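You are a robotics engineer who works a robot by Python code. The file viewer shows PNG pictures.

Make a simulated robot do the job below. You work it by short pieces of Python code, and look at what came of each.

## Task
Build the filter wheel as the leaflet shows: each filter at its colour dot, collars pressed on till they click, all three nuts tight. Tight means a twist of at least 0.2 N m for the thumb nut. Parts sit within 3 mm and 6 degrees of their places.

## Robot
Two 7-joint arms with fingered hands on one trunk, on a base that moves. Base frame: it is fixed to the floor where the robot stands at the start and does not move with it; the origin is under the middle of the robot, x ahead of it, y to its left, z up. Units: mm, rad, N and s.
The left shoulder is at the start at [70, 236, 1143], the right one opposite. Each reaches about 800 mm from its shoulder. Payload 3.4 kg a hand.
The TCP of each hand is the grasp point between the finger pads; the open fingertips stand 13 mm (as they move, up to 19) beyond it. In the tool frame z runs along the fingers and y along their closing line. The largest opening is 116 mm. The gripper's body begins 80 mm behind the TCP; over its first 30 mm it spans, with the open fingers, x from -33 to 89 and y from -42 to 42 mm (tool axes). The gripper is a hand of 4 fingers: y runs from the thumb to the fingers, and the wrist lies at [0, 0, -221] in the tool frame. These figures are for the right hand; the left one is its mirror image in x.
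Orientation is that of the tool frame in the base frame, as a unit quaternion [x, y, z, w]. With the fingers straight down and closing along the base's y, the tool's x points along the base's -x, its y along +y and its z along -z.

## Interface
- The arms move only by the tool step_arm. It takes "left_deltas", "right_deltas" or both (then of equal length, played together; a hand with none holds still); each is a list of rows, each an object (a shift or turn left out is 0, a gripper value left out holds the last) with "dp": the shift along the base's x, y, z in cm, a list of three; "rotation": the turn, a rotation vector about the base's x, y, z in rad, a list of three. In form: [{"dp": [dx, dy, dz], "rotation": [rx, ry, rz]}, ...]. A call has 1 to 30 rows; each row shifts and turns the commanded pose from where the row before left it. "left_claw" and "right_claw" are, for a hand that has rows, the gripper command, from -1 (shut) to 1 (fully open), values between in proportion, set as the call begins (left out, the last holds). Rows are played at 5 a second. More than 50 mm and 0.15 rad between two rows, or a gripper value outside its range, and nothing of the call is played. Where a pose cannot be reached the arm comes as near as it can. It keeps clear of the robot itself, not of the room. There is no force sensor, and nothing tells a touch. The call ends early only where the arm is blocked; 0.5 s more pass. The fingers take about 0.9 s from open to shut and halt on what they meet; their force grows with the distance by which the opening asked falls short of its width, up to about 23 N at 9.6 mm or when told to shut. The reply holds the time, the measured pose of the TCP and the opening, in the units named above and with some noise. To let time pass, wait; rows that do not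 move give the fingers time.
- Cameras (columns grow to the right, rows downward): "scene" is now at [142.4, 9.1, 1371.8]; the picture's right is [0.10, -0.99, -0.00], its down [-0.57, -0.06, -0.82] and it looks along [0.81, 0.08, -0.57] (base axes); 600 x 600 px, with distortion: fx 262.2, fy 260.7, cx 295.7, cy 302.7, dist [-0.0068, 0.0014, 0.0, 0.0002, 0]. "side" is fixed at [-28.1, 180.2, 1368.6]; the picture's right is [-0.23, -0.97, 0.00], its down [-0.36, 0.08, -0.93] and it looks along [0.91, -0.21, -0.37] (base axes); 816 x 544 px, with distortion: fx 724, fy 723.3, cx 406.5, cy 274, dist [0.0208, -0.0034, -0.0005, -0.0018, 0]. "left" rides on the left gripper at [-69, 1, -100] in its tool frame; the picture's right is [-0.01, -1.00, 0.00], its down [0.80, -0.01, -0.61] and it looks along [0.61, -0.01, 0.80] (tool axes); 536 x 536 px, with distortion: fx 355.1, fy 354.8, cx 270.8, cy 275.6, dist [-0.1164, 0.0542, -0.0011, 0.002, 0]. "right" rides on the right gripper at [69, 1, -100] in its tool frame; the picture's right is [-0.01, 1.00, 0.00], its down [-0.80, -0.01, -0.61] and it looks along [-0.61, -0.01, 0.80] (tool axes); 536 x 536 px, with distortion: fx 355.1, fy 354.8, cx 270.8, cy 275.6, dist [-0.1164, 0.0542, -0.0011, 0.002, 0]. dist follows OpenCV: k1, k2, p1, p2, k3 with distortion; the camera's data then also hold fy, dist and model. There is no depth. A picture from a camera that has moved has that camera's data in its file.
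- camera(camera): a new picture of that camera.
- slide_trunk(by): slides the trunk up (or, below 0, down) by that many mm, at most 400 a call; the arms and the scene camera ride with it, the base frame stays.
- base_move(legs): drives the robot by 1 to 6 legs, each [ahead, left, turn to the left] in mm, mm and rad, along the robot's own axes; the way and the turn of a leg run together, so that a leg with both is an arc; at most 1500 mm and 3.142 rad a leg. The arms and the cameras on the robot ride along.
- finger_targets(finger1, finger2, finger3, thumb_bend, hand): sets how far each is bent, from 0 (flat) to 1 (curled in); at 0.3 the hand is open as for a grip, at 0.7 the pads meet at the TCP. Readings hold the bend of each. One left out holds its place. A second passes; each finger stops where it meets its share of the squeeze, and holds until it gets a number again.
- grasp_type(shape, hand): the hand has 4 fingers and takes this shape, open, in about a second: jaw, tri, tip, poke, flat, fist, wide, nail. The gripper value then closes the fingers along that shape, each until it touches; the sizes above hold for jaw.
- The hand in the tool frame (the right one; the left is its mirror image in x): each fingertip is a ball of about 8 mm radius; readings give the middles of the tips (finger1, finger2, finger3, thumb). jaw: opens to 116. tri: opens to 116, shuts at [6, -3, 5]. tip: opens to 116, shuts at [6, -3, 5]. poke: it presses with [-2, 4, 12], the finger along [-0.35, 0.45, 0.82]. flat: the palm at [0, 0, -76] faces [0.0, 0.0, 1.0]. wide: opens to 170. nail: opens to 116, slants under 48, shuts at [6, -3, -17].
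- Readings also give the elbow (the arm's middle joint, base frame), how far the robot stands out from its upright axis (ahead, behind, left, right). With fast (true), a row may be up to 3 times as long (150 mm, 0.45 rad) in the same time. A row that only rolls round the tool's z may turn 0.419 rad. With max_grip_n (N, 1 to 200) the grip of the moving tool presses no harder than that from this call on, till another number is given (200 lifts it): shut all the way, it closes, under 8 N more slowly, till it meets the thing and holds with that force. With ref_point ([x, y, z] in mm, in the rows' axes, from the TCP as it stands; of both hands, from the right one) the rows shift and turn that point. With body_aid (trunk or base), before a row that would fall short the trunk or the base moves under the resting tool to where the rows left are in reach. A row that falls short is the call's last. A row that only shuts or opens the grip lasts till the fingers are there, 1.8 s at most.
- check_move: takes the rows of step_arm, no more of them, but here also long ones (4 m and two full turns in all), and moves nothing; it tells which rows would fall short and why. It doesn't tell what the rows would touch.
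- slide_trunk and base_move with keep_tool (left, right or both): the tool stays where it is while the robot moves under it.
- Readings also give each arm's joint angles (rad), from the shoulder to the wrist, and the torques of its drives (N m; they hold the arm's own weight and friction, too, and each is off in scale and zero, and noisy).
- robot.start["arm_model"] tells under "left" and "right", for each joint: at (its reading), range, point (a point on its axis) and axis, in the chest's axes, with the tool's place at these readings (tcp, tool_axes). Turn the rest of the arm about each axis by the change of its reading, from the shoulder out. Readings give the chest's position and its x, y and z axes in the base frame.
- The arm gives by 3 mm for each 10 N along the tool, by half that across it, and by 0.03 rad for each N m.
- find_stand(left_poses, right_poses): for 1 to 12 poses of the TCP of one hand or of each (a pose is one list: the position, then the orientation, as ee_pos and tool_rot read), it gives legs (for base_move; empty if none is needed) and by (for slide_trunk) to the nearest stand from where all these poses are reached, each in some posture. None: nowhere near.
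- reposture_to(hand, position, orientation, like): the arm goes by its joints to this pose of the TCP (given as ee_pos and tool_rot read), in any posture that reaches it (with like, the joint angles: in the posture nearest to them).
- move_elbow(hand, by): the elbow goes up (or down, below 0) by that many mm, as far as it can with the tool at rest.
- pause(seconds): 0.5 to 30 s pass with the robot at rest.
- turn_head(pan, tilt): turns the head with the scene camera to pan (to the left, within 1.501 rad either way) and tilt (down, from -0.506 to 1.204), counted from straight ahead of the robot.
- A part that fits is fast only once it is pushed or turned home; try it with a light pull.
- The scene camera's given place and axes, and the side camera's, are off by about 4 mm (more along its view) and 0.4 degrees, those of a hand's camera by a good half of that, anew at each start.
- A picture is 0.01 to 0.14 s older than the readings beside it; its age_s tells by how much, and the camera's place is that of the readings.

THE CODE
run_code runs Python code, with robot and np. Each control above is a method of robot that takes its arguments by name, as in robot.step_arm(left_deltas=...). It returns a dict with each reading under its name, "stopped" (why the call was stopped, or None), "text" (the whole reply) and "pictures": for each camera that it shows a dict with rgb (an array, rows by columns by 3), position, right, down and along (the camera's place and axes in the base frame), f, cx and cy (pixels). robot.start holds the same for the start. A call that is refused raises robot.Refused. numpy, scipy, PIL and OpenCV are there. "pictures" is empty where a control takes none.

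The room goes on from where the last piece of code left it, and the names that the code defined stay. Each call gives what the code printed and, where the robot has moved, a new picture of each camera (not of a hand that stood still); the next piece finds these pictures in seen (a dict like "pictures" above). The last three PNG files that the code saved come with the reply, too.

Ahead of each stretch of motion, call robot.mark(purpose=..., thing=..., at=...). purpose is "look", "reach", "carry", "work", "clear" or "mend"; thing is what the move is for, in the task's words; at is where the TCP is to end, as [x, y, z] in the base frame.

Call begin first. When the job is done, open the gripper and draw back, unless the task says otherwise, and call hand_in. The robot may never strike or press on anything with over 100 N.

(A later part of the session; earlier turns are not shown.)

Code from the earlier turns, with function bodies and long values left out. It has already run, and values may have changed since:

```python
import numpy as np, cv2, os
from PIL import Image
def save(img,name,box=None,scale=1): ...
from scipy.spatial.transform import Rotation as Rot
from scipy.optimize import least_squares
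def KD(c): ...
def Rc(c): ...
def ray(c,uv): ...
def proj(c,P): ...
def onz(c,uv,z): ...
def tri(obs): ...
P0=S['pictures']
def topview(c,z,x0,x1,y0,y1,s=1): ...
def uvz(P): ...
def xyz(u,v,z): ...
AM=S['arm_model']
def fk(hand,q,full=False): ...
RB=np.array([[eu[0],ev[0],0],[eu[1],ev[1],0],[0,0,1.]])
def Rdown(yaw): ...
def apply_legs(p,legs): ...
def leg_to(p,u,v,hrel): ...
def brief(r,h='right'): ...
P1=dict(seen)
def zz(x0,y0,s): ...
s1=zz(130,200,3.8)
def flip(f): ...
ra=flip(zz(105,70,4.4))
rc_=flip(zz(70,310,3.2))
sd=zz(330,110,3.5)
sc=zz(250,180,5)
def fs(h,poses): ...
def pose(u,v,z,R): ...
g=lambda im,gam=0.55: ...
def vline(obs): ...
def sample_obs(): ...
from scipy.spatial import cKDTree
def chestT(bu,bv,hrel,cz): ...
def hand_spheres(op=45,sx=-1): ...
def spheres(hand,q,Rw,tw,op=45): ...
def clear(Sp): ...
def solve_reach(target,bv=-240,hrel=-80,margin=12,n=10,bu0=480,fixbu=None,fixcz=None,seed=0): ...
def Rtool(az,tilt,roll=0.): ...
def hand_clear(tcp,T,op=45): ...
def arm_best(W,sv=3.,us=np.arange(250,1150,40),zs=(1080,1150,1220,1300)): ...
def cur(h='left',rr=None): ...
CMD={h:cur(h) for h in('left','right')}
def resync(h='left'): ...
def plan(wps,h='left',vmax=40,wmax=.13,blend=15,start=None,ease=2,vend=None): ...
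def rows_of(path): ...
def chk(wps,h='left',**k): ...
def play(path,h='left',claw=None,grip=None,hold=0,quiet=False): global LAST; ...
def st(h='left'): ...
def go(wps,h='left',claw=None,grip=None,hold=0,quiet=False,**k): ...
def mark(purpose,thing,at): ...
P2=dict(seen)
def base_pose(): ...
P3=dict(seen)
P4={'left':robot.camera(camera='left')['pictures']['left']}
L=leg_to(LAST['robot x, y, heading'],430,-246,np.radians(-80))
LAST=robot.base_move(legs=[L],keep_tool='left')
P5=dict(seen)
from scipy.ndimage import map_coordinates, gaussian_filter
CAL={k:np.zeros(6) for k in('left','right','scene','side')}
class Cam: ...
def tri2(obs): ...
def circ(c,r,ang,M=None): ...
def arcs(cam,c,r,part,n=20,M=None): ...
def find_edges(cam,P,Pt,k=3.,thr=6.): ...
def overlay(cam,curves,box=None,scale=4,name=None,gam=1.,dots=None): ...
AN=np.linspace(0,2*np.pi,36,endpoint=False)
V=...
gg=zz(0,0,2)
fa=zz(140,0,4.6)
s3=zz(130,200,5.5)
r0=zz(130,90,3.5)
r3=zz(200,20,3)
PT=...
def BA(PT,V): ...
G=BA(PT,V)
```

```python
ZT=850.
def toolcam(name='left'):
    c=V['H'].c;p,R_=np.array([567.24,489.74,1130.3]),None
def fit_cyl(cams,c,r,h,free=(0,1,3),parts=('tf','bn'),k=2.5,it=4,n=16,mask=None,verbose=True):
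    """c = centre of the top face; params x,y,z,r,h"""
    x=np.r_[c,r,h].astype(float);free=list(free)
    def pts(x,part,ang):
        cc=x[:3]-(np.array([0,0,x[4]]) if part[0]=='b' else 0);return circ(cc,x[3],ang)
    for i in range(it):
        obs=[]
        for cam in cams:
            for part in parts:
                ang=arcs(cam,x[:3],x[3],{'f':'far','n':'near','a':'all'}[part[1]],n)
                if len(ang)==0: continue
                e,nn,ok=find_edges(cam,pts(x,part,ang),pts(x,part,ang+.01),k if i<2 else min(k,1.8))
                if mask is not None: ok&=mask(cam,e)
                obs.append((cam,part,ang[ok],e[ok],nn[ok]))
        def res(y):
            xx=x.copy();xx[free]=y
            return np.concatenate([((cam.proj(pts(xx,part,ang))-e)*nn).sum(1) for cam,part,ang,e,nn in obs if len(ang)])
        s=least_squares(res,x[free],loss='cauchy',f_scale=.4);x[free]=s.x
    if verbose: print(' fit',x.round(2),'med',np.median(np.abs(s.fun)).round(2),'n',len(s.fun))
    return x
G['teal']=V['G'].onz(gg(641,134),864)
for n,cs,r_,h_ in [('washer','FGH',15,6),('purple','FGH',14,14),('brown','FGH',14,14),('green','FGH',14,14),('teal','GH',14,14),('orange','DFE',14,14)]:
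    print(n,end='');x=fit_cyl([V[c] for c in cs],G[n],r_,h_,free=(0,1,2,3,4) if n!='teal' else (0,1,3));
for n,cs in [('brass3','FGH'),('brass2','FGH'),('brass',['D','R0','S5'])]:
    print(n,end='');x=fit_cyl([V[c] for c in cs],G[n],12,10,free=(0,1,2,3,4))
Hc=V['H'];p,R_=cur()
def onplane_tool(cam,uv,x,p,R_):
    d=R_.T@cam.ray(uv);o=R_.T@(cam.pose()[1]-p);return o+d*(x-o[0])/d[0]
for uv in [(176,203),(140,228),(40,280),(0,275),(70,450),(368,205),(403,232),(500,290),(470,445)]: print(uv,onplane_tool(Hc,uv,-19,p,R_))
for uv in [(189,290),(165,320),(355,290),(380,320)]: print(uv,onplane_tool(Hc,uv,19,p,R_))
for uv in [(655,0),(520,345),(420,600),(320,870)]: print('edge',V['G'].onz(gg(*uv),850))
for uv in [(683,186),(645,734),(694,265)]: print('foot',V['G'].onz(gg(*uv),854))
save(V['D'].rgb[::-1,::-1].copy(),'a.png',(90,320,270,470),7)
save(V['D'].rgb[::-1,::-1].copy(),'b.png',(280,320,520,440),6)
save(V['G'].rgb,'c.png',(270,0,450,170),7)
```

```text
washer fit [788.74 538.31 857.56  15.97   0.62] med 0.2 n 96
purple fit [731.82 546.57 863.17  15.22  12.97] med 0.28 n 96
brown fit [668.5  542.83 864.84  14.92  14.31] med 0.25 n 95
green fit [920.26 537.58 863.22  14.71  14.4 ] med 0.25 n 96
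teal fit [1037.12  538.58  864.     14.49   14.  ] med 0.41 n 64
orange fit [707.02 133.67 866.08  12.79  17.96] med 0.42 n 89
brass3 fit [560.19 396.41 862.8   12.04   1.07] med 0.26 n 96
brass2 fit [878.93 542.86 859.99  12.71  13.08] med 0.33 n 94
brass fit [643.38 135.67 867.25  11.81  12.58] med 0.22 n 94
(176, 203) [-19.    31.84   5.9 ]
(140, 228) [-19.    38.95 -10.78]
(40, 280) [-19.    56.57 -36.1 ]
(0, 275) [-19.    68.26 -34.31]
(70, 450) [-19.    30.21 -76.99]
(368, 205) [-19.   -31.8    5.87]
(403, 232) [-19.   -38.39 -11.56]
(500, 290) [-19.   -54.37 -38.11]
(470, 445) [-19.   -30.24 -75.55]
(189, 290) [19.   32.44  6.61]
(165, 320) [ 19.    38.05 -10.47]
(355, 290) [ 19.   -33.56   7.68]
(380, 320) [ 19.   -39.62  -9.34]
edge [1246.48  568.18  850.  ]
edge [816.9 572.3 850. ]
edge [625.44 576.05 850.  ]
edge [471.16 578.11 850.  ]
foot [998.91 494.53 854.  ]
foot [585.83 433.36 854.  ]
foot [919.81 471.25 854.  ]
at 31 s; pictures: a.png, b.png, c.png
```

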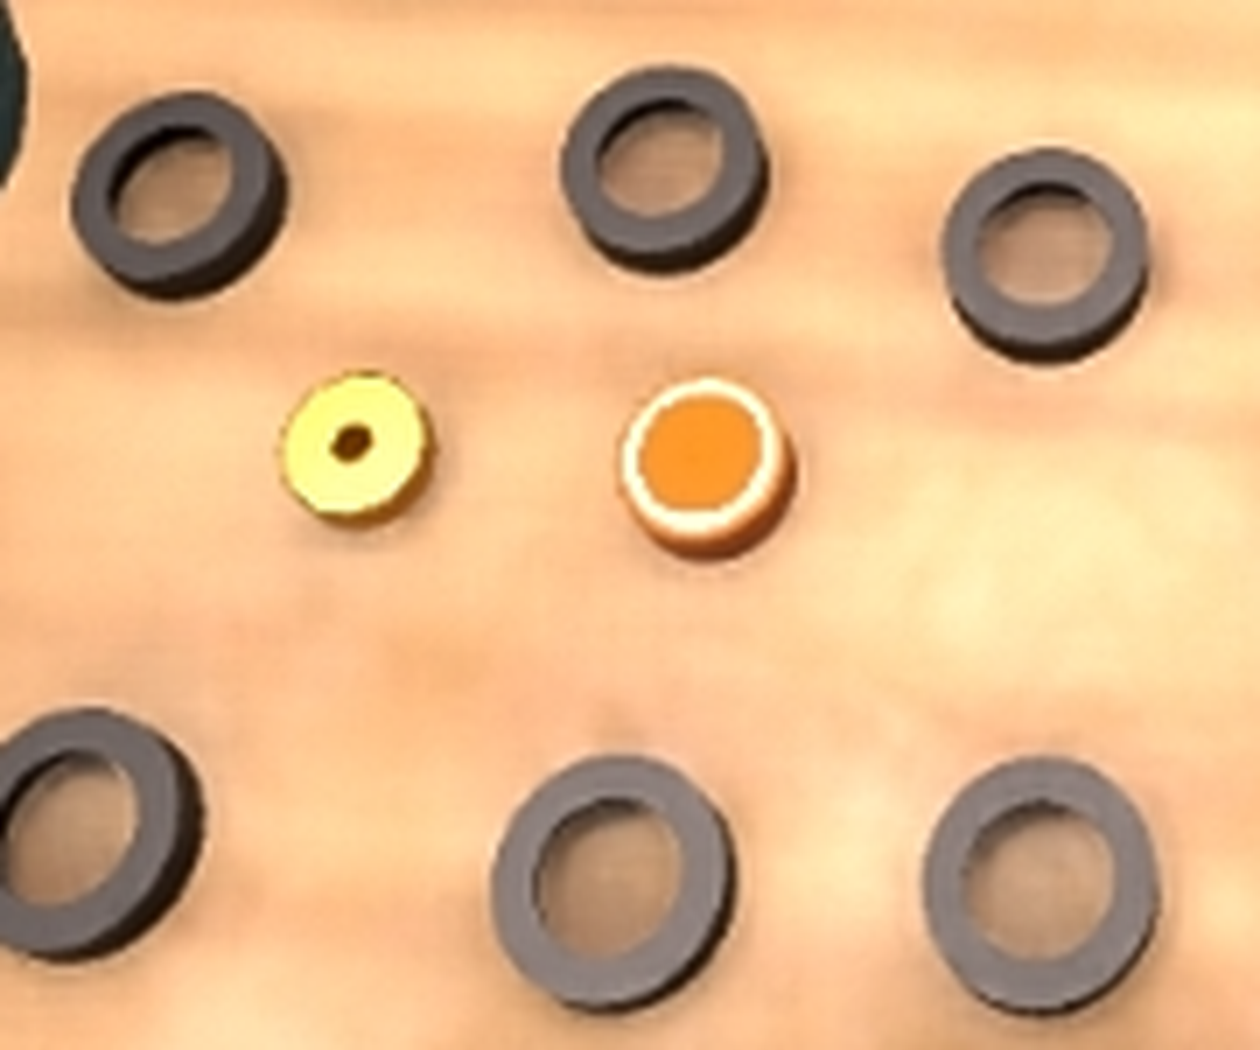

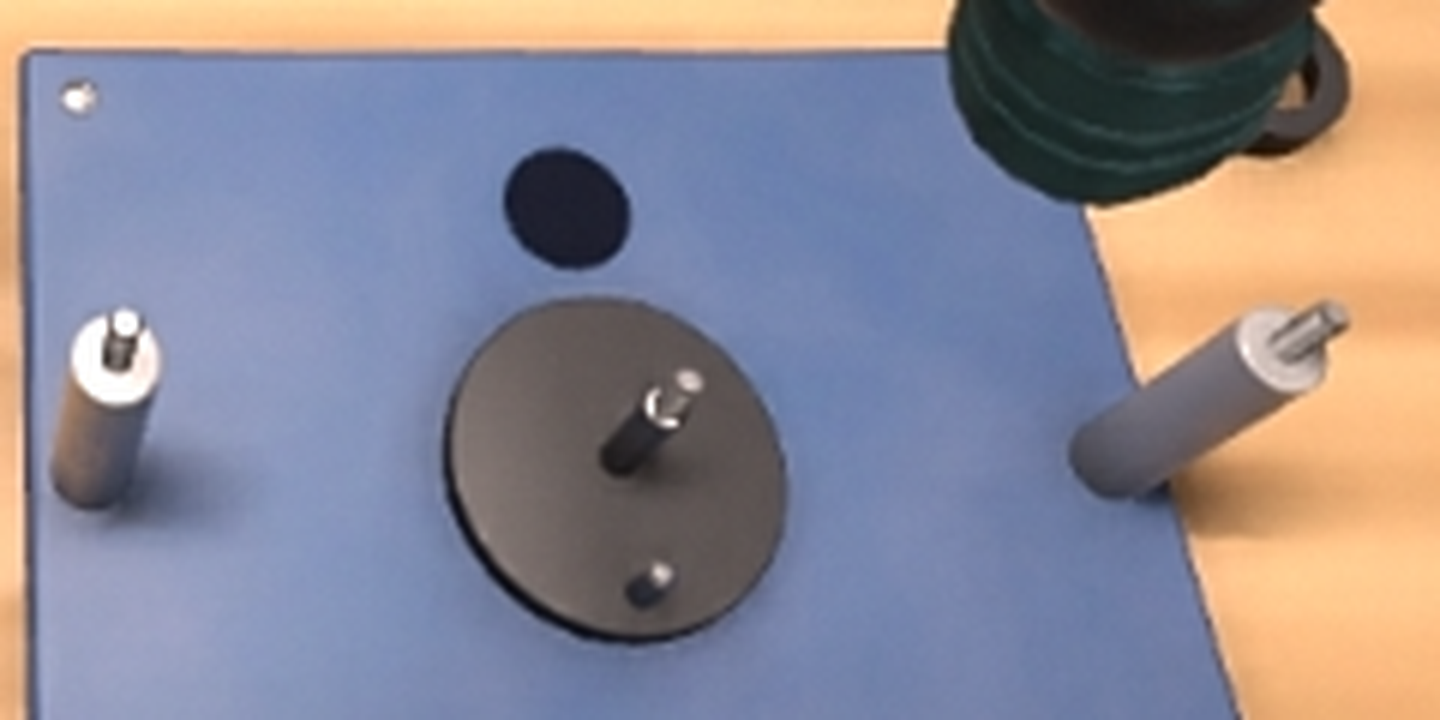

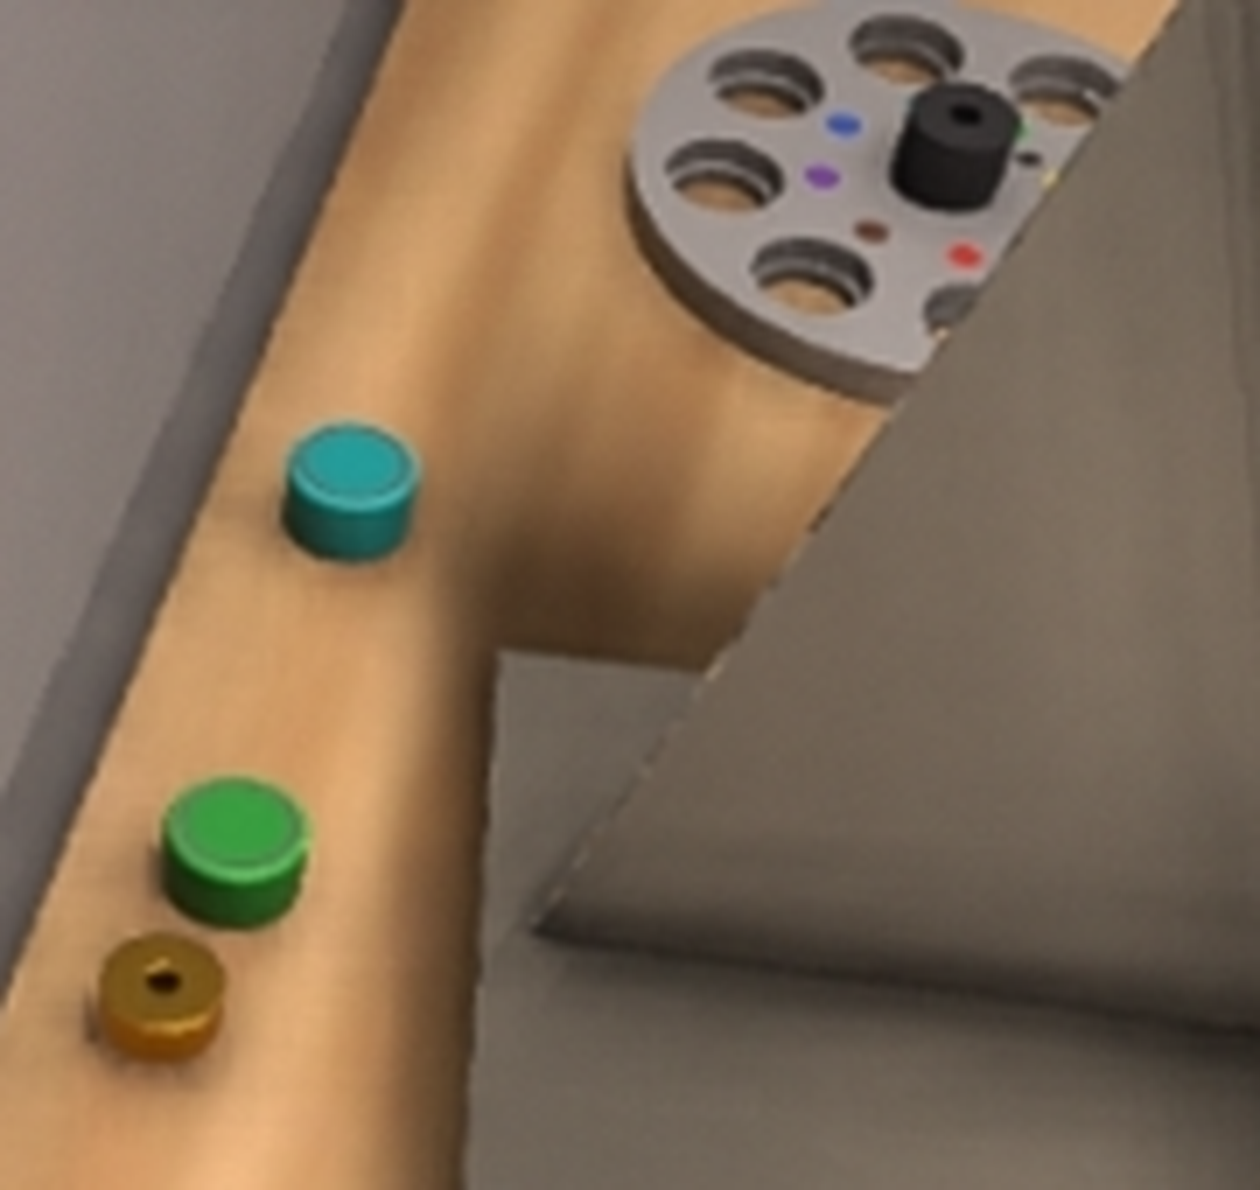

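```python
def darkline(cam,p0,p1,n=25,k=7):
    p0=np.array(p0,float);p1=np.array(p1,float);t=(p1-p0)/np.linalg.norm(p1-p0);nn=np.array([t[1],-t[0]]);s=np.arange(-k,k+.1,.25);out=[]
    f=gaussian_filter(cam.rgb.astype(float).mean(2),1.)
    for a in np.linspace(0,1,n):
        c=p0+(p1-p0)*a;prof=np.mean([map_coordinates(f,[(c+b*t)[1]+s*nn[1],(c+b*t)[0]+s*nn[0]],order=1) for b in(-2,0,2)],0)
        prof=prof-np.linspace(prof[0],prof[-1],len(s));out.append(c+s[prof.argmin()]*nn)
    return np.array(out)
A_=[];b=[]
for v,p0,p1 in [('A',(486,10),(482,190)),('B',(436,20),(397,220)),('C',(526,133),(482,215)),('S3',(174,20),(217,225)),('S5',(4,75),(104,252))]:
    pts=darkline(V[v],p0,p1);d=np.array([V[v].ray(p)[:2] for p in pts]);an=np.arctan2(d[:,1],d[:,0]);a=np.median(an);print(v,np.degrees(a).round(2),np.degrees(an.std()).round(2),V[v].pose()[1].round())
    n=np.array([-np.sin(a),np.cos(a)]);A_.append(n);b.append(n@V[v].pose()[1][:2])
p_=np.linalg.lstsq(np.array(A_),np.array(b),rcond=None)[0];print(p_,np.array(A_)@p_-b)
print('table corner',tri2([(V['S3'],s3(494,206)),(V['S5'],(108.5,263)),(V['C'],s1(1222,243))]))
print('table fr',tri2([(V['R3'],r3(40,1046)),(V['S5'],(253.5,271)),(V['C'],(597,404))]))
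print('baseboard',V['S5'].onz((285,389),0),V['S5'].onz((310,390),0),V['S5'].onz((400,395),0),V['S5'].onz((500,480),0),V['S5'].onz((530,535),0),V['S5'].onz((478,404),0))
save(g(V['S5'].rgb,.7),'a.png',(60,220,330,410),5)
save(g(V['A'].rgb,.7),'b.png',(60,300,260,470),6)
```

```text
A 26.19 0.08 [-209. -207. 1374.]
B 30.0 0.03 [  37. -205. 1371.]
C 45.38 0.05 [ 633. -191. 1429.]
S3 45.02 0.05 [ 579. -236. 1430.]
S5 44.45 0.14 [ 566. -234. 1430.]
[1395.49  580.52] [-0.97  1.17 -0.81  0.27  0.33]
table corner (array([1267.38,  461.81,  925.71]), [array([-0.9,  0.1]), array([-0.2, -0.3]), array([0.8, 0.7])])
table fr (array([1355.19,  -16.81,  856.41]), [array([ 0. , -0.7]), array([-0.1, -0.3]), array([ 0. , -0.1])])
baseboard [1357.03 -114.03    0.  ] [1362.11 -262.21    0.  ] [1370.65 -787.4     0.  ] [  971.79 -1161.44     0.  ] [  779.32 -1188.89     0.  ] [ 1348.12 -1219.75     0.  ]
at 31 s; pictures: a.png, b.png
```

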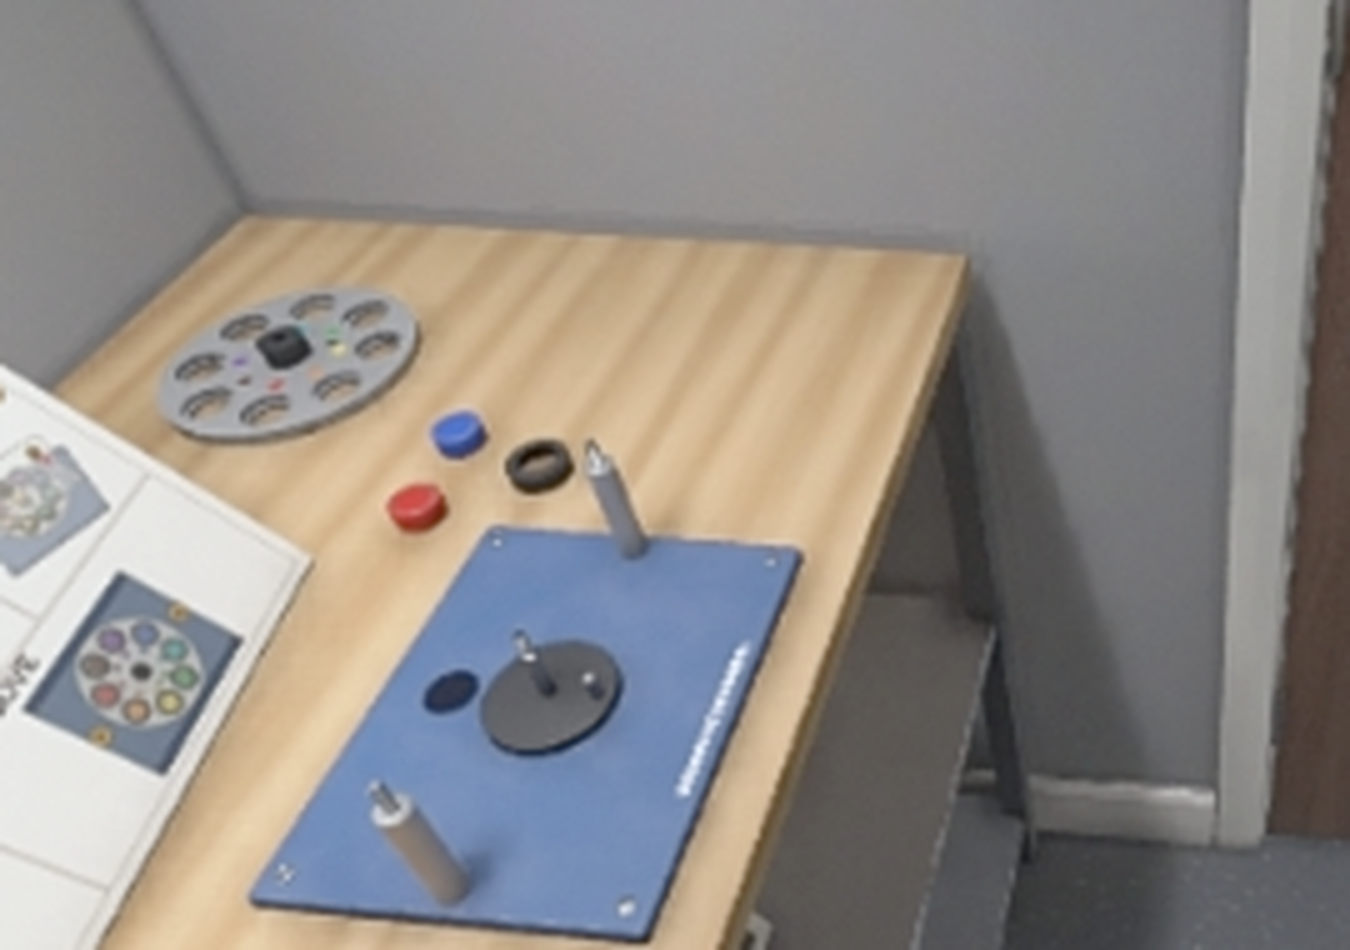

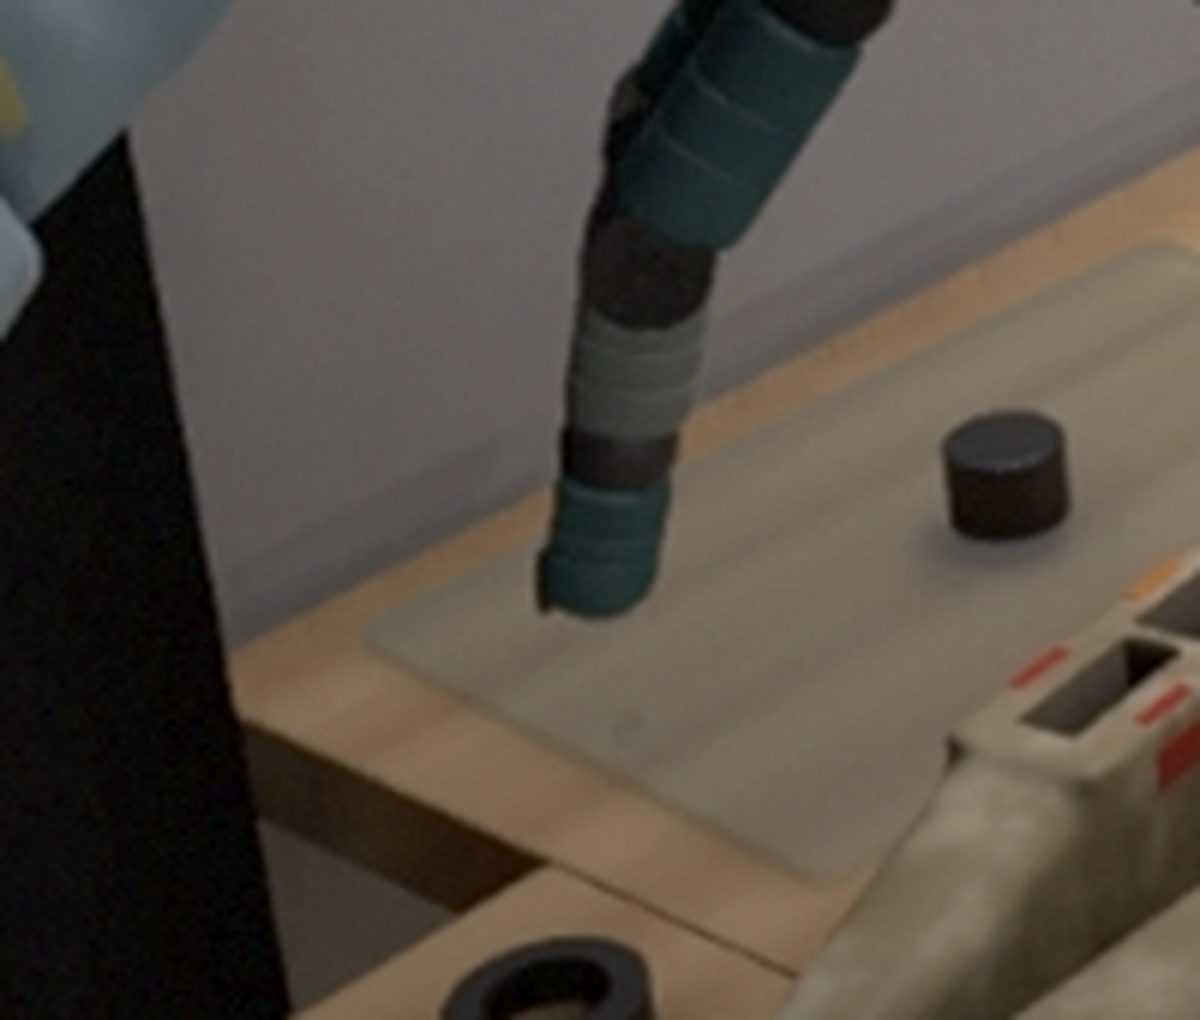

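```python
bl=tri2([(V['A'],sd(400,888)),(V['C'],s1(510,577)),(V['D'],ra(140,1057)),(V['S3'],(109,416))]);br=tri2([(V['A'],sd(667,555)),(V['C'],s1(1028,455)),(V['D'],ra(1362,903)),(V['S3'],s3(457,543))]);tr=tri2([(V['A'],sd(427,71)),(V['B'],sc(633,95)),(V['S3'],s3(96,94))])
print(bl,br,tr,sep='\n')
LB=bl[0];LR=br[0];LT=G['leaf tl']
e1=np.array([np.cos(np.radians(8.4)),np.sin(np.radians(8.4)),0]);Lw=418.;e2=LT-LB;e2-=e1*(e2@e1);Lh=np.linalg.norm(e2);e2/=Lh;eb=np.array([-e1[1],e1[0],0]);print(Lh,e2)
def onplane(cam,uv,p0,n):
    d=cam.ray(uv);o=cam.pose()[1];return o+d*((p0-o)@n)/(d@n)
def loc(p): return np.array([(p-LB)@e1,(p-LB)@eb,p[2]]).round(1)
gl=V['F'].onz(fa(597,768),854);gr=V['G'].onz(gg(694,265),854);print(loc(gl),loc(gr),loc(G['foot']),loc(LT))
for cam,uv,p0 in [(V['F'],fa(797,392),gl),(V['A'],sd(180,490),gl),(V['G'],gg(885,0),gr),(V['G'],gg(972,405),gl)]: print(loc(onplane(cam,uv,p0,e1)))
rm=[tri2([(V['A'],(433,312)),(V['C'],s1(328,506)),(V['E'],(415,158))]),tri2([(V['A'],(355,290)),(V['C'],s1(343,368)),(V['F'],fa(835,1158))])];print(rm)
print('wheel',V['G'].onz((270+965/7,115/7),885),V['S3'].onz(s3(489,327),885),tri2([(V['G'],(269.5+965.5/7,115.5/7-.5)),(V['S3'],s3(489,326)),(V['S5'],(59.5+281.5/5,219.5+333.5/5))]))
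```

```text
(array([614.13, 243.57, 857.4 ]), [array([0.3, 0.1]), array([ 0.3, -0.1]), array([-0.3, -0.1]), array([-0.8,  0.4])])
(array([1027.99,  304.29,  856.22]), [array([0.4, 0.5]), array([ 0.1, -0.3]), array([0.4, 0.1]), array([ 0. , -0.1])])
(array([1008.98,  453.75, 1115.6 ]), [array([-0. ,  0.1]), array([0.1, 0.2]), array([-0.2, -0.3])])
298.88686491458503 [-0.07  0.5   0.86]
[ 83.1 180.9 854. ] [335.7 180.6 854. ] [ -0.5 192.1 854.7] [   0.5  150.2 1115.8]
[  83.1  138.8 1003.9]
[ 83.1 140.  987.2]
[ 335.7  124.1 1041. ]
[  83.1  122.9 1059.1]
[(array([517.49, 208.29, 988.87]), [array([ 0. , -1.3]), array([0.3, 0.5]), array([-1.9, -1. ])]), (array([518.45, 331.55, 989.71]), [array([-0.4, -0.1]), array([0.2, 0. ]), array([0.5, 0.3])])]
wheel [1177.94  420.18  885.  ] [1189.73  407.49  885.  ] (array([1201.99,  419.65,  874.75]), [array([ 0.1, -1.4]), array([0.1, 0.1]), array([0. , 0.5])])
at 31 s; pictures: none, as the robot has not moved
```

```python
def sample_obs():
    pts=[];nb=np.cross(e1,e2);nb*=np.sign(nb[1])
    for a in np.linspace(0,Lw,106):
        for b in np.linspace(0,Lh,76):
            if a<20 or a>Lw-20 or b>Lh-20 or (int(a/4)+int(b/4))%3==0: pts+=[LB+a*e1+b*e2,LB+a*e1+b*e2+5*nb]
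        for b in np.linspace(150,192,6): p=LB+a*e1+b*eb;p[2]=855;pts.append(p)
    for a in (82,86,333,337):
        p0=LB+a*e1;p1=p0+182*eb;p2=p0+121*eb;p2[2]=1062
        for s in np.linspace(0,1,50):
            for t in np.linspace(0,1,20): pts.append((p1*(1-t)+p0*t)*(1-s)+p2*s)
    for (v,v2) in ((208,255),(331,300)):
        for s in np.linspace(0,1,10):
            for z in np.linspace(860,992-55*s,14):
                for dv in(-8,8): pts.append([528-75*s,v+dv,z])
        for u in np.linspace(60,455,50):
            for dv in(-16,16): pts.append([u,v2+(v-v2)*(u-60)/390+dv,940])
    for u in np.linspace(20,545,50):
        for v in (55,90,125): pts.append([u,v,922])
    for u,v in ((833.8,119.6),(1043.7,115.8)):
        for z in np.linspace(860,950,12):
            for a in AN[::6]: pts.append([u+(8 if z<935 else 3)*np.cos(a),v+(8 if z<935 else 3)*np.sin(a),z])
    for a in AN[::3]: pts.append([412+13*np.cos(a),470+13*np.sin(a),876])
    return np.array(pts,float)
OBS0=sample_obs();OBS=cKDTree(OBS0)
def wallv(u): return 580.5+(1395-u)*.0125
def finger(x,sg,yt):
    kn=np.array([np.interp(yt,[8,20,32,45,66],[43,50,55.5,59.5,63]),np.interp(yt,[8,32,45,66],[-31,-37,-40,-43])])
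    dj=np.array([yt+np.interp(yt,[8,32,66],[9,6.8,0]),np.interp(yt,[8,32,66],[-10,-11.5,-13])]);b=np.array([30,-76.]);tp=np.array([yt,5.])
    L=[(b,14),((b+kn)/2,12.5),(kn,12.5),((kn+dj)/2,10.5),(dj,9),(tp,8)]
    return [[x,sg*p[0],p[1],r] for p,r in L]
def hand_spheres(op=45,sx=-1,ys=None):
    s=[]
    for z in np.linspace(-200,-140,4): s.append([0,0,z,33])
    for z in (-118,-98):
        for y in(-20,20):
            for x in(-12,12): s.append([x,y,z,24])
    s+= [[sx*80,0,-108,22],[sx*55,0,-108,12],[sx*65,0,-135,8],[-sx*36,0,-122,17],[-sx*36,0,-106,17]]
    if ys is None: ys=[op/2+8]*4
    for (x,sg),yt in zip([(sx*19,1),(-sx*19,1),(-sx*19,-1),(sx*19,-1)],ys): s+=finger(x,sg,yt)
    return np.array(s,float)
def clear_parts(Sp):
    tipmask=Sp[:,3]<9.5
    return {'obs':(OBS.query(Sp[:,:3])[0]-Sp[:,3]).min(),'wall':(wallv(Sp[:,0])-Sp[:,1]-Sp[:,3]).min(),'table':(Sp[:,2]-Sp[:,3]-ZT)[~tipmask].min(),'rw':(1385-Sp[:,0]-Sp[:,3]).min()}
def hand_clear(tcp,T,op=45,ys=None):
    H=hand_spheres(op,-1,ys);H[:,:3]=H[:,:3]@T.T+tcp
    H=np.vstack([H,[*(tcp-221*T[:,2]),46]])
    return clear_parts(H)
T=Rtool(20,50);print(T)
def scan(tg,azs,tilts,ys,gx=19,gy=0,sv=-7,us=np.arange(250,1150,30),roll=0):
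    for az in azs:
        for tilt in tilts:
            T=Rtool(az,tilt,roll);tcp=np.array(tg)-T@np.array([gx,gy,5.])
            hc=hand_clear(tcp,T,ys=ys)
            if min(hc.values())>-3:
                ab=arm_best(tcp-221*T[:,2],sv=sv,us=us,zs=(1100,1150,1215))
                if ab[0]>0: print(az,tilt,{k:round(v) for k,v in hc.items() if k!='rw'},[np.array(a).tolist() for a in ab])
print('sym');scan((788.7,538.3,858.5),(20,25,30,35,40,45),(40,45,50,55,60,65,70),[28]*4)
```

```text
[[-0.6  -0.34  0.72]
 [-0.22  0.94  0.26]
 [-0.77  0.   -0.64]]
sym
25 65 {'obs': 12, 'wall': -2, 'table': 10} [21, 430, 1100, 513, [434.0, 266.0, 1133.0]]
25 70 {'obs': 9, 'wall': 0, 'table': 8} [17, 490, 1150, 511, [457.0, 266.0, 1148.0]]
30 55 {'obs': 17, 'wall': -3, 'table': 14} [10, 400, 1100, 525, [409.0, 268.0, 1086.0]]
30 60 {'obs': 14, 'wall': 0, 'table': 12} [14, 370, 1100, 532, [410.0, 265.0, 1104.0]]
30 65 {'obs': 11, 'wall': 2, 'table': 10} [14, 400, 1100, 514, [427.0, 265.0, 1132.0]]
30 70 {'obs': 8, 'wall': 4, 'table': 8} [13, 460, 1150, 507, [448.0, 268.0, 1150.0]]
35 55 {'obs': 6, 'wall': 1, 'table': 14} [1, 370, 1100, 533, [408.0, 265.0, 1084.0]]
35 60 {'obs': 4, 'wall': 3, 'table': 12} [6, 460, 1100, 486, [403.0, 262.0, 1088.0]]
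35 65 {'obs': 5, 'wall': 6, 'table': 10} [6, 460, 1100, 481, [415.0, 264.0, 1118.0]]
35 70 {'obs': 3, 'wall': 9, 'table': 8} [6, 400, 1150, 519, [438.0, 265.0, 1143.0]]
at 31 s; pictures: none, as the robot has not moved
```

```python
tg=(788.7,538.3,858.5)
print('A');scan(tg,(15,20,25,30,35),(40,45,50,55,60),[8,28,28,40])
print('B');scan(tg,(10,15,20,25,30),(35,40,45,50,55,60),[8,44,12,45],gy=16)
```

```text
A
20 50 {'obs': 21, 'wall': -2, 'table': 16} [12, 430, 1100, 539, [434.0, 268.0, 1089.0]]
20 55 {'obs': 18, 'wall': -1, 'table': 14} [22, 460, 1100, 522, [424.0, 265.0, 1087.0]]
20 60 {'obs': 15, 'wall': 0, 'table': 12} [26, 460, 1100, 518, [429.0, 266.0, 1111.0]]
25 45 {'obs': 23, 'wall': -2, 'table': 18} [1, 400, 1100, 551, [443.0, 259.0, 1045.0]]
25 50 {'obs': 20, 'wall': 0, 'table': 16} [11, 400, 1100, 542, [422.0, 264.0, 1062.0]]
25 55 {'obs': 18, 'wall': 2, 'table': 14} [19, 400, 1100, 534, [412.0, 267.0, 1084.0]]
25 60 {'obs': 15, 'wall': 4, 'table': 12} [21, 430, 1100, 516, [418.0, 267.0, 1112.0]]
30 50 {'obs': 20, 'wall': 2, 'table': 16} [7, 430, 1100, 520, [417.0, 265.0, 1062.0]]
30 55 {'obs': 17, 'wall': 4, 'table': 14} [10, 400, 1100, 525, [409.0, 268.0, 1086.0]]
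30 60 {'obs': 14, 'wall': 7, 'table': 12} [14, 370, 1100, 532, [410.0, 265.0, 1104.0]]
35 55 {'obs': 6, 'wall': 7, 'table': 14} [1, 370, 1100, 533, [408.0, 265.0, 1084.0]]
35 60 {'obs': 4, 'wall': 9, 'table': 12} [6, 460, 1100, 486, [403.0, 262.0, 1088.0]]
B
10 45 {'obs': 20, 'wall': 1, 'table': 16} [8, 460, 1100, 542, [452.0, 266.0, 1068.0]]
10 50 {'obs': 17, 'wall': 1, 'table': 15} [16, 430, 1100, 547, [441.0, 267.0, 1086.0]]
10 55 {'obs': 15, 'wall': 2, 'table': 13} [23, 400, 1100, 554, [439.0, 265.0, 1097.0]]
10 60 {'obs': 13, 'wall': 2, 'table': 11} [28, 400, 1100, 551, [444.0, 264.0, 1110.0]]
15 45 {'obs': 19, 'wall': 4, 'table': 16} [4, 430, 1100, 544, [442.0, 266.0, 1068.0]]
15 50 {'obs': 17, 'wall': 5, 'table': 15} [12, 430, 1100, 537, [432.0, 268.0, 1090.0]]
15 55 {'obs': 14, 'wall': 6, 'table': 13} [23, 460, 1100, 521, [422.0, 265.0, 1087.0]]
15 60 {'obs': 11, 'wall': 6, 'table': 11} [26, 460, 1100, 518, [428.0, 266.0, 1111.0]]
20 45 {'obs': 18, 'wall': 8, 'table': 16} [1, 400, 1100, 549, [440.0, 259.0, 1044.0]]
20 50 {'obs': 16, 'wall': 9, 'table': 15} [11, 430, 1100, 527, [420.0, 265.0, 1062.0]]
20 55 {'obs': 13, 'wall': 10, 'table': 13} [19, 400, 1100, 533, [411.0, 267.0, 1084.0]]
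20 60 {'obs': 11, 'wall': 11, 'table': 11} [22, 430, 1100, 516, [418.0, 267.0, 1112.0]]
25 50 {'obs': 16, 'wall': 13, 'table': 15} [6, 400, 1100, 532, [416.0, 265.0, 1062.0]]
25 55 {'obs': 13, 'wall': 14, 'table': 13} [10, 400, 1100, 524, [408.0, 268.0, 1086.0]]
25 60 {'obs': 10, 'wall': 15, 'table': 11} [14, 370, 1100, 532, [409.0, 265.0, 1104.0]]
30 60 {'obs': 5, 'wall': 18, 'table': 11} [6, 460, 1100, 485, [403.0, 262.0, 1088.0]]
at 31 s; pictures: none, as the robot has not moved
```

```python
def chest(rr=None):
    rr=rr or LAST;A_=RB.T@np.array(rr['chest axes']).T;u,s,vt=np.linalg.svd(A_);return u@vt,uvz(rr['chest position'])
def fkw(q,Rw,tw,h='left'):
    t,T,p,a=fk(h,q,True);u,s,vt=np.linalg.svd(T);return Rw@t+tw,Rw@(u@vt),p@Rw.T+tw,a@Rw.T
def swivel(p):
    d=p[5]-p[1];d/=np.linalg.norm(d);b1=np.cross(d,[0,0,1]);b1/=np.linalg.norm(b1);b2=np.cross(b1,d);e=p[3]-p[1]
    return np.degrees(np.arctan2(-(e@b1),e@b2))   # 0 = up, +90 = to the left of the reach direction
def ik(tcp,T,q0,Rw,tw,sw=None,h='left'):
    lim=np.array(AM[h]['range'])
    def res(q):
        t,R_,p,a=fkw(q,Rw,tw,h)
        out=[t-tcp,Rot.from_matrix(R_@T.T).as_rotvec()*200,(q-q0)*.05]
        if sw is not None: out.append([((swivel(p)-sw+180)%360-180)*.3])
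        return np.concatenate(out)
    s=least_squares(res,np.clip(q0,lim[:,0]+1e-3,lim[:,1]-1e-3),bounds=(lim[:,0],lim[:,1]),max_nfev=60)
    return s.x,np.linalg.norm(s.fun[:6])
def arm_spheres(p):
    L=[[*(p[1]+(p[3]-p[1])*s),52] for s in np.linspace(0,.8,6)]+[[*p[3],62]]
    L+=[[*(p[3]+(p[5]-p[3])*s),50 if s<.4 else 41] for s in np.linspace(.12,.9,12)]+[[*p[5],46]]
    return np.array(L)
def armclear(q,Rw,tw,h='left'):
    t,R_,p,a=fkw(q,Rw,tw,h);c=clear_parts(arm_spheres(p));return round(min(c.values())),p
Rw,tw=chest();q=np.array(LAST['left_joint angles']);t,R_,p,a=fkw(q,Rw,tw);print(t,cur()[0],p[1],p[3],swivel(p))
T=Rtool(20,57);tcp=np.array(tg)-T@np.array([19,16,5.]);print(tcp)
for cz in (1080,1130,1180,1215):
    tw2=tw.copy();tw2[2]=cz;qq=q.copy()
    for sw in (30,50,70,90,110):
        qq,e=ik(tcp,T,qq,Rw,tw2,sw);c,p=armclear(qq,Rw,tw2);print(cz,sw,round(swivel(p)),round(e,1),qq,c,p[3].round())
```

```text
[ 561.72  488.33 1131.72] [ 567.24  489.74 1130.3 ] [ 439.25   -6.57 1215.05] [ 240.44  169.75 1286.03] 71.14213619114442
[799.96 525.37 877.16]
1080 30 48 1.3 [-0.51  1.87 -0.18  1.18  0.24  0.33 -3.  ] 7 [ 437.  263. 1132.]
1080 50 50 0.0 [-0.49  1.85 -0.17  1.19  0.19  0.32 -2.98] 9 [ 434.  264. 1129.]
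1080 70 70 0.0 [-0.42  1.65  0.04  1.19 -0.62  0.36 -2.44] 17 [ 409.  267. 1088.]
1080 90 90 0.0 [-0.13  1.44  0.04  1.19 -1.17  0.51 -2.16] -1 [ 399.  263. 1042.]
1080 110 110 0.0 [-0.02  1.24  0.21  1.19 -1.52  0.69 -2.09] -21 [404. 253. 995.]
1130 30 60 1.6 [ 1.98  1.43 -2.57  1.09 -0.04  0.31 -2.93] 11 [ 432.  268. 1129.]
1130 50 60 0.6 [ 1.99  1.44 -2.57  1.1  -0.07  0.31 -2.91] 11 [ 430.  268. 1129.]
1130 70 70 0.0 [ 1.19  1.5  -1.62  1.11 -0.48  0.33 -2.64] 15 [ 420.  267. 1110.]
1130 90 90 0.0 [ 0.07  1.36 -0.22  1.11 -1.08  0.45 -2.31] 8 [ 408.  260. 1068.]
1130 110 110 0.0 [ 0.04  1.17  0.11  1.11 -1.47  0.62 -2.21] -14 [ 411.  247. 1026.]
1180 30 63 2.6 [ 1.12  1.39 -1.69  0.98 -0.06  0.32 -3.  ] 3 [ 442.  266. 1143.]
1180 50 64 1.1 [ 1.03  1.39 -1.6   0.98 -0.08  0.32 -3.  ] 5 [ 441.  266. 1140.]
1180 70 70 0.0 [ 0.75  1.39 -1.23  0.98 -0.28  0.32 -2.89] 8 [ 435.  264. 1130.]
1180 90 90 0.0 [ 0.22  1.26 -0.41  0.98 -0.93  0.41 -2.53] 14 [ 424.  254. 1094.]
1180 110 110 0.0 [ 0.13  1.1  -0.02  0.98 -1.36  0.56 -2.39] -2 [ 426.  240. 1059.]
1215 30 69 3.6 [ 0.72  1.29 -1.23  0.87 -0.18  0.35 -3.  ] -1 [ 451.  259. 1145.]
1215 50 71 1.9 [ 0.67  1.29 -1.16  0.86 -0.21  0.35 -3.  ] 0 [ 449.  258. 1142.]
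1215 70 73 0.3 [ 0.61  1.28 -1.08  0.86 -0.24  0.36 -3.  ] 2 [ 448.  257. 1138.]
1215 90 90 0.0 [ 0.33  1.19 -0.54  0.86 -0.77  0.41 -2.73] 6 [ 440.  249. 1113.]
1215 110 110 0.0 [ 0.22  1.04 -0.12  0.86 -1.24  0.53 -2.57] 7 [ 441.  235. 1083.]
at 31 s; pictures: none, as the robot has not moved
```

```python
def sim(path,ys=None,op=45,sw=None,dz=0,step=2,h='left',q0=None,RT=None):
    Rw,tw=RT or chest();tw=tw+[0,0,dz];q=np.array(LAST[h+'_joint angles']) if q0 is None else q0
    if sw is None: sw=swivel(fkw(q,Rw,tw,h)[2])
    idx=list(range(0,len(path),step));
    if idx[-1]!=len(path)-1: idx.append(len(path)-1)
    for i in idx:
        p,R_=path[i];q,e=ik(p,R_,q,Rw,tw,sw,h);c,pp=armclear(q,Rw,tw,h)
        print(i,p.round(),'ik',round(e,1),q.round(2),'arm',c,{k:round(v) for k,v in hand_clear(p,R_,op,ys).items() if k!='rw'})
    return q
YS=[8,44,12,45]
p0,R0=CMD['left'];T=Rtool(20,57);tg=np.array([788.7,538.3,858.5]);tcpW=tg-T@np.array([19,16,5.])
path=plan([((660,498,965),T),(tcpW+[-25,-6,45],T)],start=(p0+[0,0,-70],R0),blend=40)
sim(path,YS,dz=-70,sw=75)
```

```text
0 [ 567.  490. 1060.] ik 0.0 [ 1.22  2.31 -1.44  1.56 -0.39  0.79 -2.76] arm 107 {'obs': 35, 'wall': 43, 'table': 194}
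2 [ 597.  492. 1030.] ik 0.0 [ 1.25  2.24 -1.5   1.59 -0.47  0.67 -2.7 ] arm 108 {'obs': 38, 'wall': 42, 'table': 164}
4 [646. 497. 982.] ik 0.0 [ 1.31  2.09 -1.6   1.59 -0.64  0.5  -2.55] arm 83 {'obs': 41, 'wall': 40, 'table': 116}
6 [704. 506. 949.] ik 0.0 [ 1.36  1.9  -1.67  1.49 -0.74  0.4  -2.44] arm 43 {'obs': 29, 'wall': 31, 'table': 84}
8 [763. 517. 927.] ik 0.0 [ 1.48  1.68 -1.81  1.3  -0.76  0.36 -2.41] arm 22 {'obs': 36, 'wall': 19, 'table': 62}
9 [775. 519. 922.] ik 0.0 [ 1.61  1.64 -1.95  1.26 -0.75  0.36 -2.41] arm 17 {'obs': 37, 'wall': 16, 'table': 57}
at 31 s; pictures: none, as the robot has not moved
```

```python
mark('reach','washer',tcpW)
LAST=robot.slide_trunk(by=-70);resync();resync('right')
LAST=robot.finger_targets(finger1=0.70,finger2=0.452,finger3=0.672,thumb_bend=0.45,hand='left');print(LAST['left_fingertips'],LAST['left_bend'])
go([((660,498,965),T),((715,508,943),T)],blend=30);print(LAST['left_fingertips'],LAST['left_bend'])
def state(h='left'):
    Rw,tw=chest();q=np.array(LAST[h+'_joint angles']);t,R_,p,a=fkw(q,Rw,tw,h);d=cur(h)[0]-t
    print('swivel',round(swivel(p)),'armclear',armclear(q,Rw,tw,h)[0],'fk off',d.round(1),'shoulder',p[1].round(),'elbow',p[3].round())
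state()
```

```text
[[-18.4, 10.6, 4.8], [19.1, 44.2, 4.8], [19.0, -13.0, 4.9], [-18.6, -44.5, 5.0]] [0.68, 0.45, 0.66, 0.45]
t=35.3 tcp [715.7 508.8 942.8] err [ 0.7  0.8 -0.2] [-0. -4. -1.] open 37.8 q [ 1.09  1.87 -1.5   1.47 -0.48  0.35 -2.62] elb [ 336.  245. 1167.] cz 1143.1
[[-19.4, 7.8, 4.6], [19.1, 44.2, 4.8], [19.0, -13.0, 4.9], [-18.6, -44.5, 5.0]] [0.7, 0.45, 0.67, 0.45]
swivel 68 armclear 39 fk off [ 1.6  1.5 -2.1] shoulder [ 442.   -6. 1143.] elbow [ 333.  245. 1169.]
at 35 s; pictures: scene, right, left, side
```

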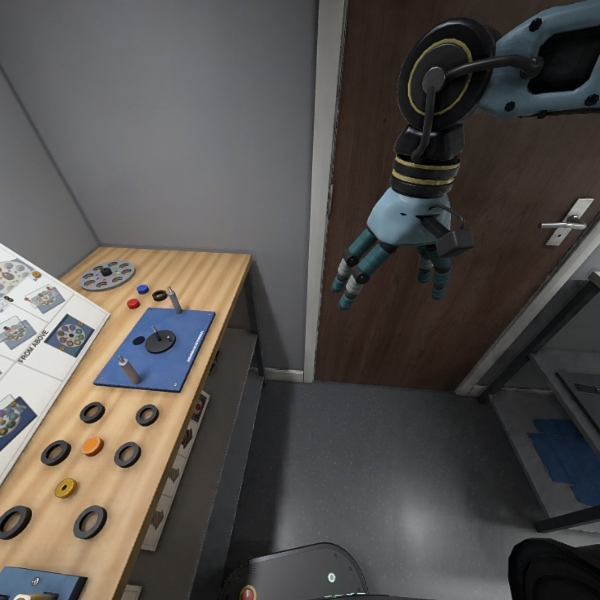

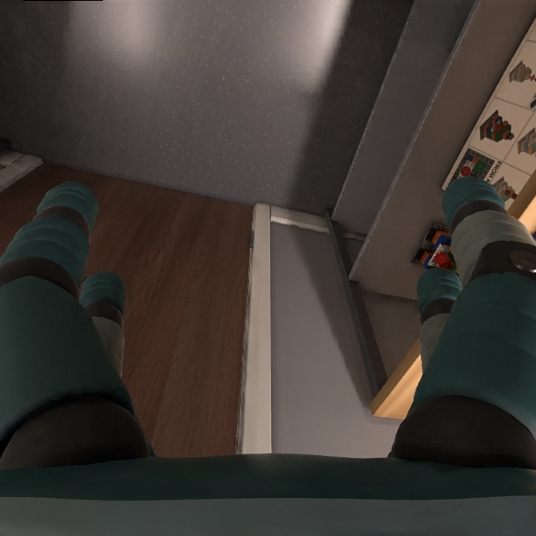

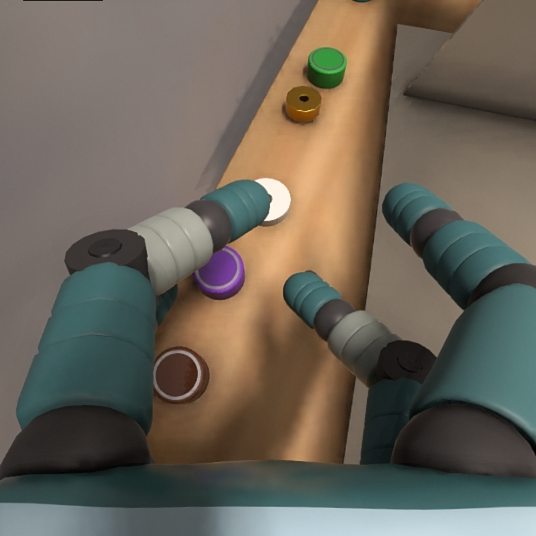

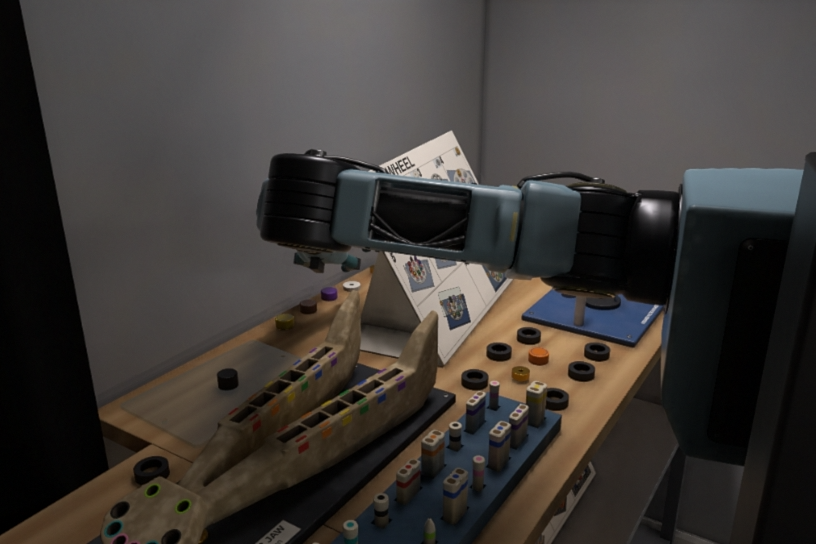

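```python
V['I']=Cam(seen['left'],'left');TOOL={'I':cur()}
I_=V['I'];p,R_=cur()
print('knuckle',onplane_tool(I_,(104,246),-31,p,R_),onplane_tool(I_,(207,224),-19,p,R_),onplane_tool(I_,(404,358),7,p,R_),onplane_tool(I_,(246,201),-19,p,R_))
save(I_.rgb,'a.png',(140,30,400,420),3.5)
```

```text
knuckle [-31.    34.12 -39.34] [-19.    18.07  -8.53] [  7.   -38.49 -36.6 ] [-19.     7.51   7.09]
at 35 s; pictures: a.png
```

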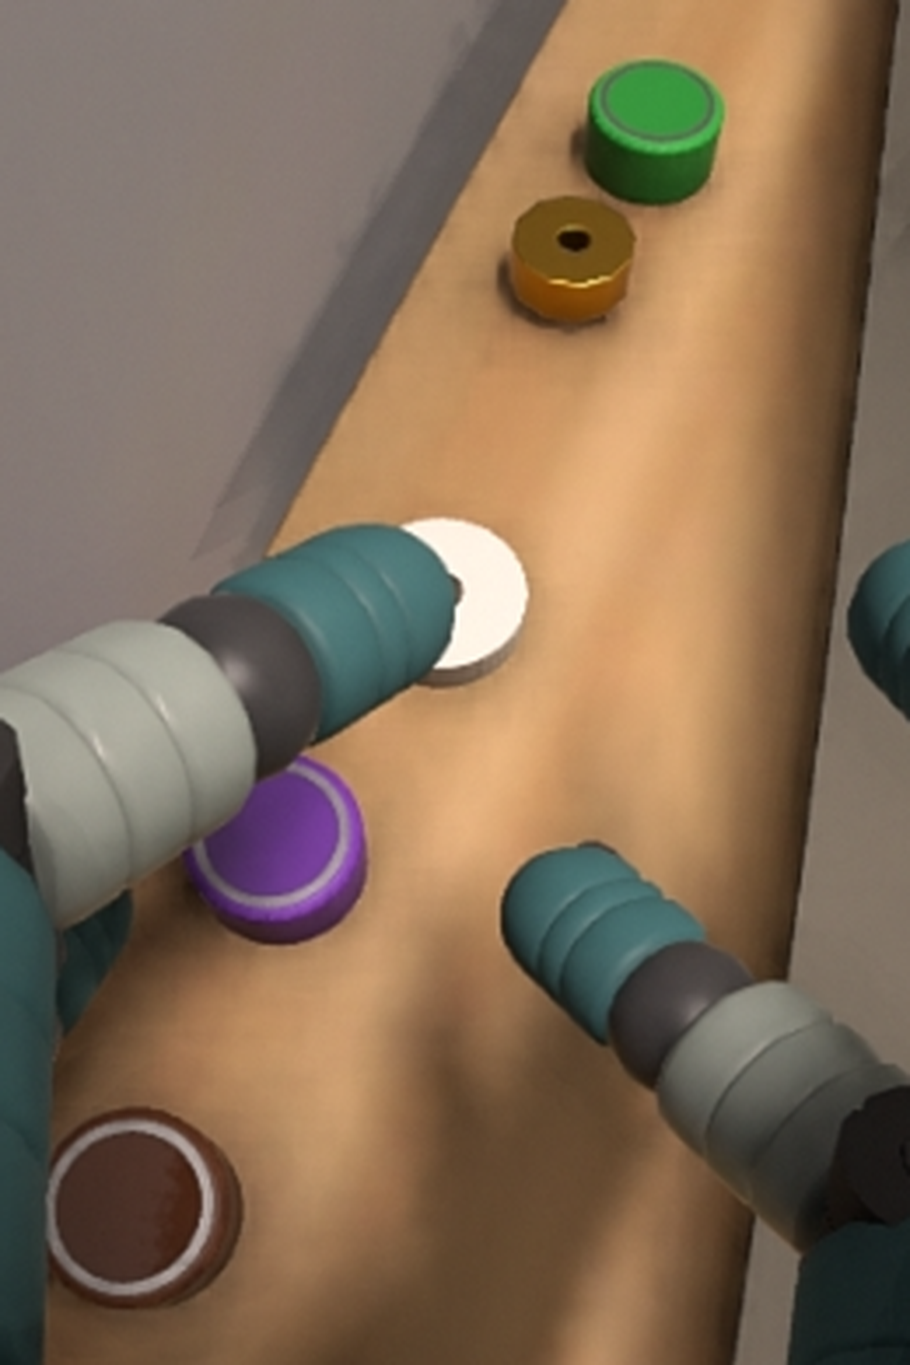

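```python
ia=zz(140,30,3.5)
for k,uv in {'green':(657,103),'brass2':(574,240),'purple':(273,831),'brown':(131,1205),'washer':(443,593)}.items(): PT[k]['I']=ia(*uv)
PT['gusR']={'G':gg(694,265),'I':(405,94)};PT['footR']={'G':gg(683,186),'I':(397,24)}
G.update(BA(PT,V))
for n,cs,r_,h_ in [('washer','FGH',16,6),('purple','FGH',15,14),('green','FGHI',15,14)]:
    print(n,end='');x=fit_cyl([V[c] for c in cs],G[n],r_,h_,free=(0,1,2,3,4) if n!='washer' else (0,1,2,3),parts=('tf','bn') if n!='washer' else ('ta',));
I1=overlay(I_,[circ(G['washer'],16,AN),circ(G['washer']*[1,1,0]+[0,0,850],16,AN)]+[circ(G[k]*[1,1,0]+[0,0,z],15,AN) for k in('green',) for z in(850,864)]+[circ(G['brass2'],12,AN),circ(G['brass2']-[0,0,10],12,AN)],(230,40,360,240),6,'a.png')
```

```text
left [-0.97  0.68 -1.27 -0.62 -0.48 -3.49]
right [ 0.9  -0.54 -1.71 -2.25  1.35  3.29]
scene [ 1.08 -0.34  1.42  8.11  8.08  4.84]
side [-0.3  -3.37 -4.4  -2.9  -2.09  0.33]
green [918.6 536.4 864.4] {}
brass2 [871.3 540.  866. ] {}
washer [787.7 537.2 857.9] {}
purple [731.5 546.  863.5] {'G': (0.3, -0.9)}
brown [668.  542.4 863.9] {}
yellow [600.5 537.5 864. ] {}
brass3 [559.9 396.2 864.4] {}
foot [585.8 433.6 854.3] {}
leaf tl [ 592.5  392.3 1115.5] {'A': (-0.7, 0.2)}
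orange [706.  134.6 864.1] {'A': (0.2, 0.8), 'E': (0.8, 0.3)}
brass [643.  135.7 865. ] {}
red [1070.9  262.4  863.4] {}
blue [1134.6  268.   863.7] {}
postL [833.8 119.5 948.9] {}
postR [1043.5  115.6  950.5] {'R3': (-0.0, -1.0)}
axle [938.2 117.1 918.8] {}
scrFL [831.7  36.8 864. ] {'D': (0.0, -0.6), 'R3': (0.1, 0.8)}
scrBL [834.8 201.  863. ] {}
scrFR [1042.1   33.7  864. ] {'C': (-0.8, -0.3), 'R3': (-0.6, 0.8)}
scrBR [1043.1  196.2  865. ] {}
toothY [523.8  65.4 921.3] {}
toothP [524.5 121.7 907.4] {}
gusR [926.2 470.6 847.8] {}
footR [1002.1  494.9  851.9] {}
washer fit [789.74 538.51 856.62  16.14   6.  ] med 0.24 n 96
purple fit [733.   547.01 862.03  15.31  12.85] med 0.27 n 96
green fit [918.03 536.55 864.61  14.87  13.78] med 0.26 n 128
at 35 s; pictures: a.png
```

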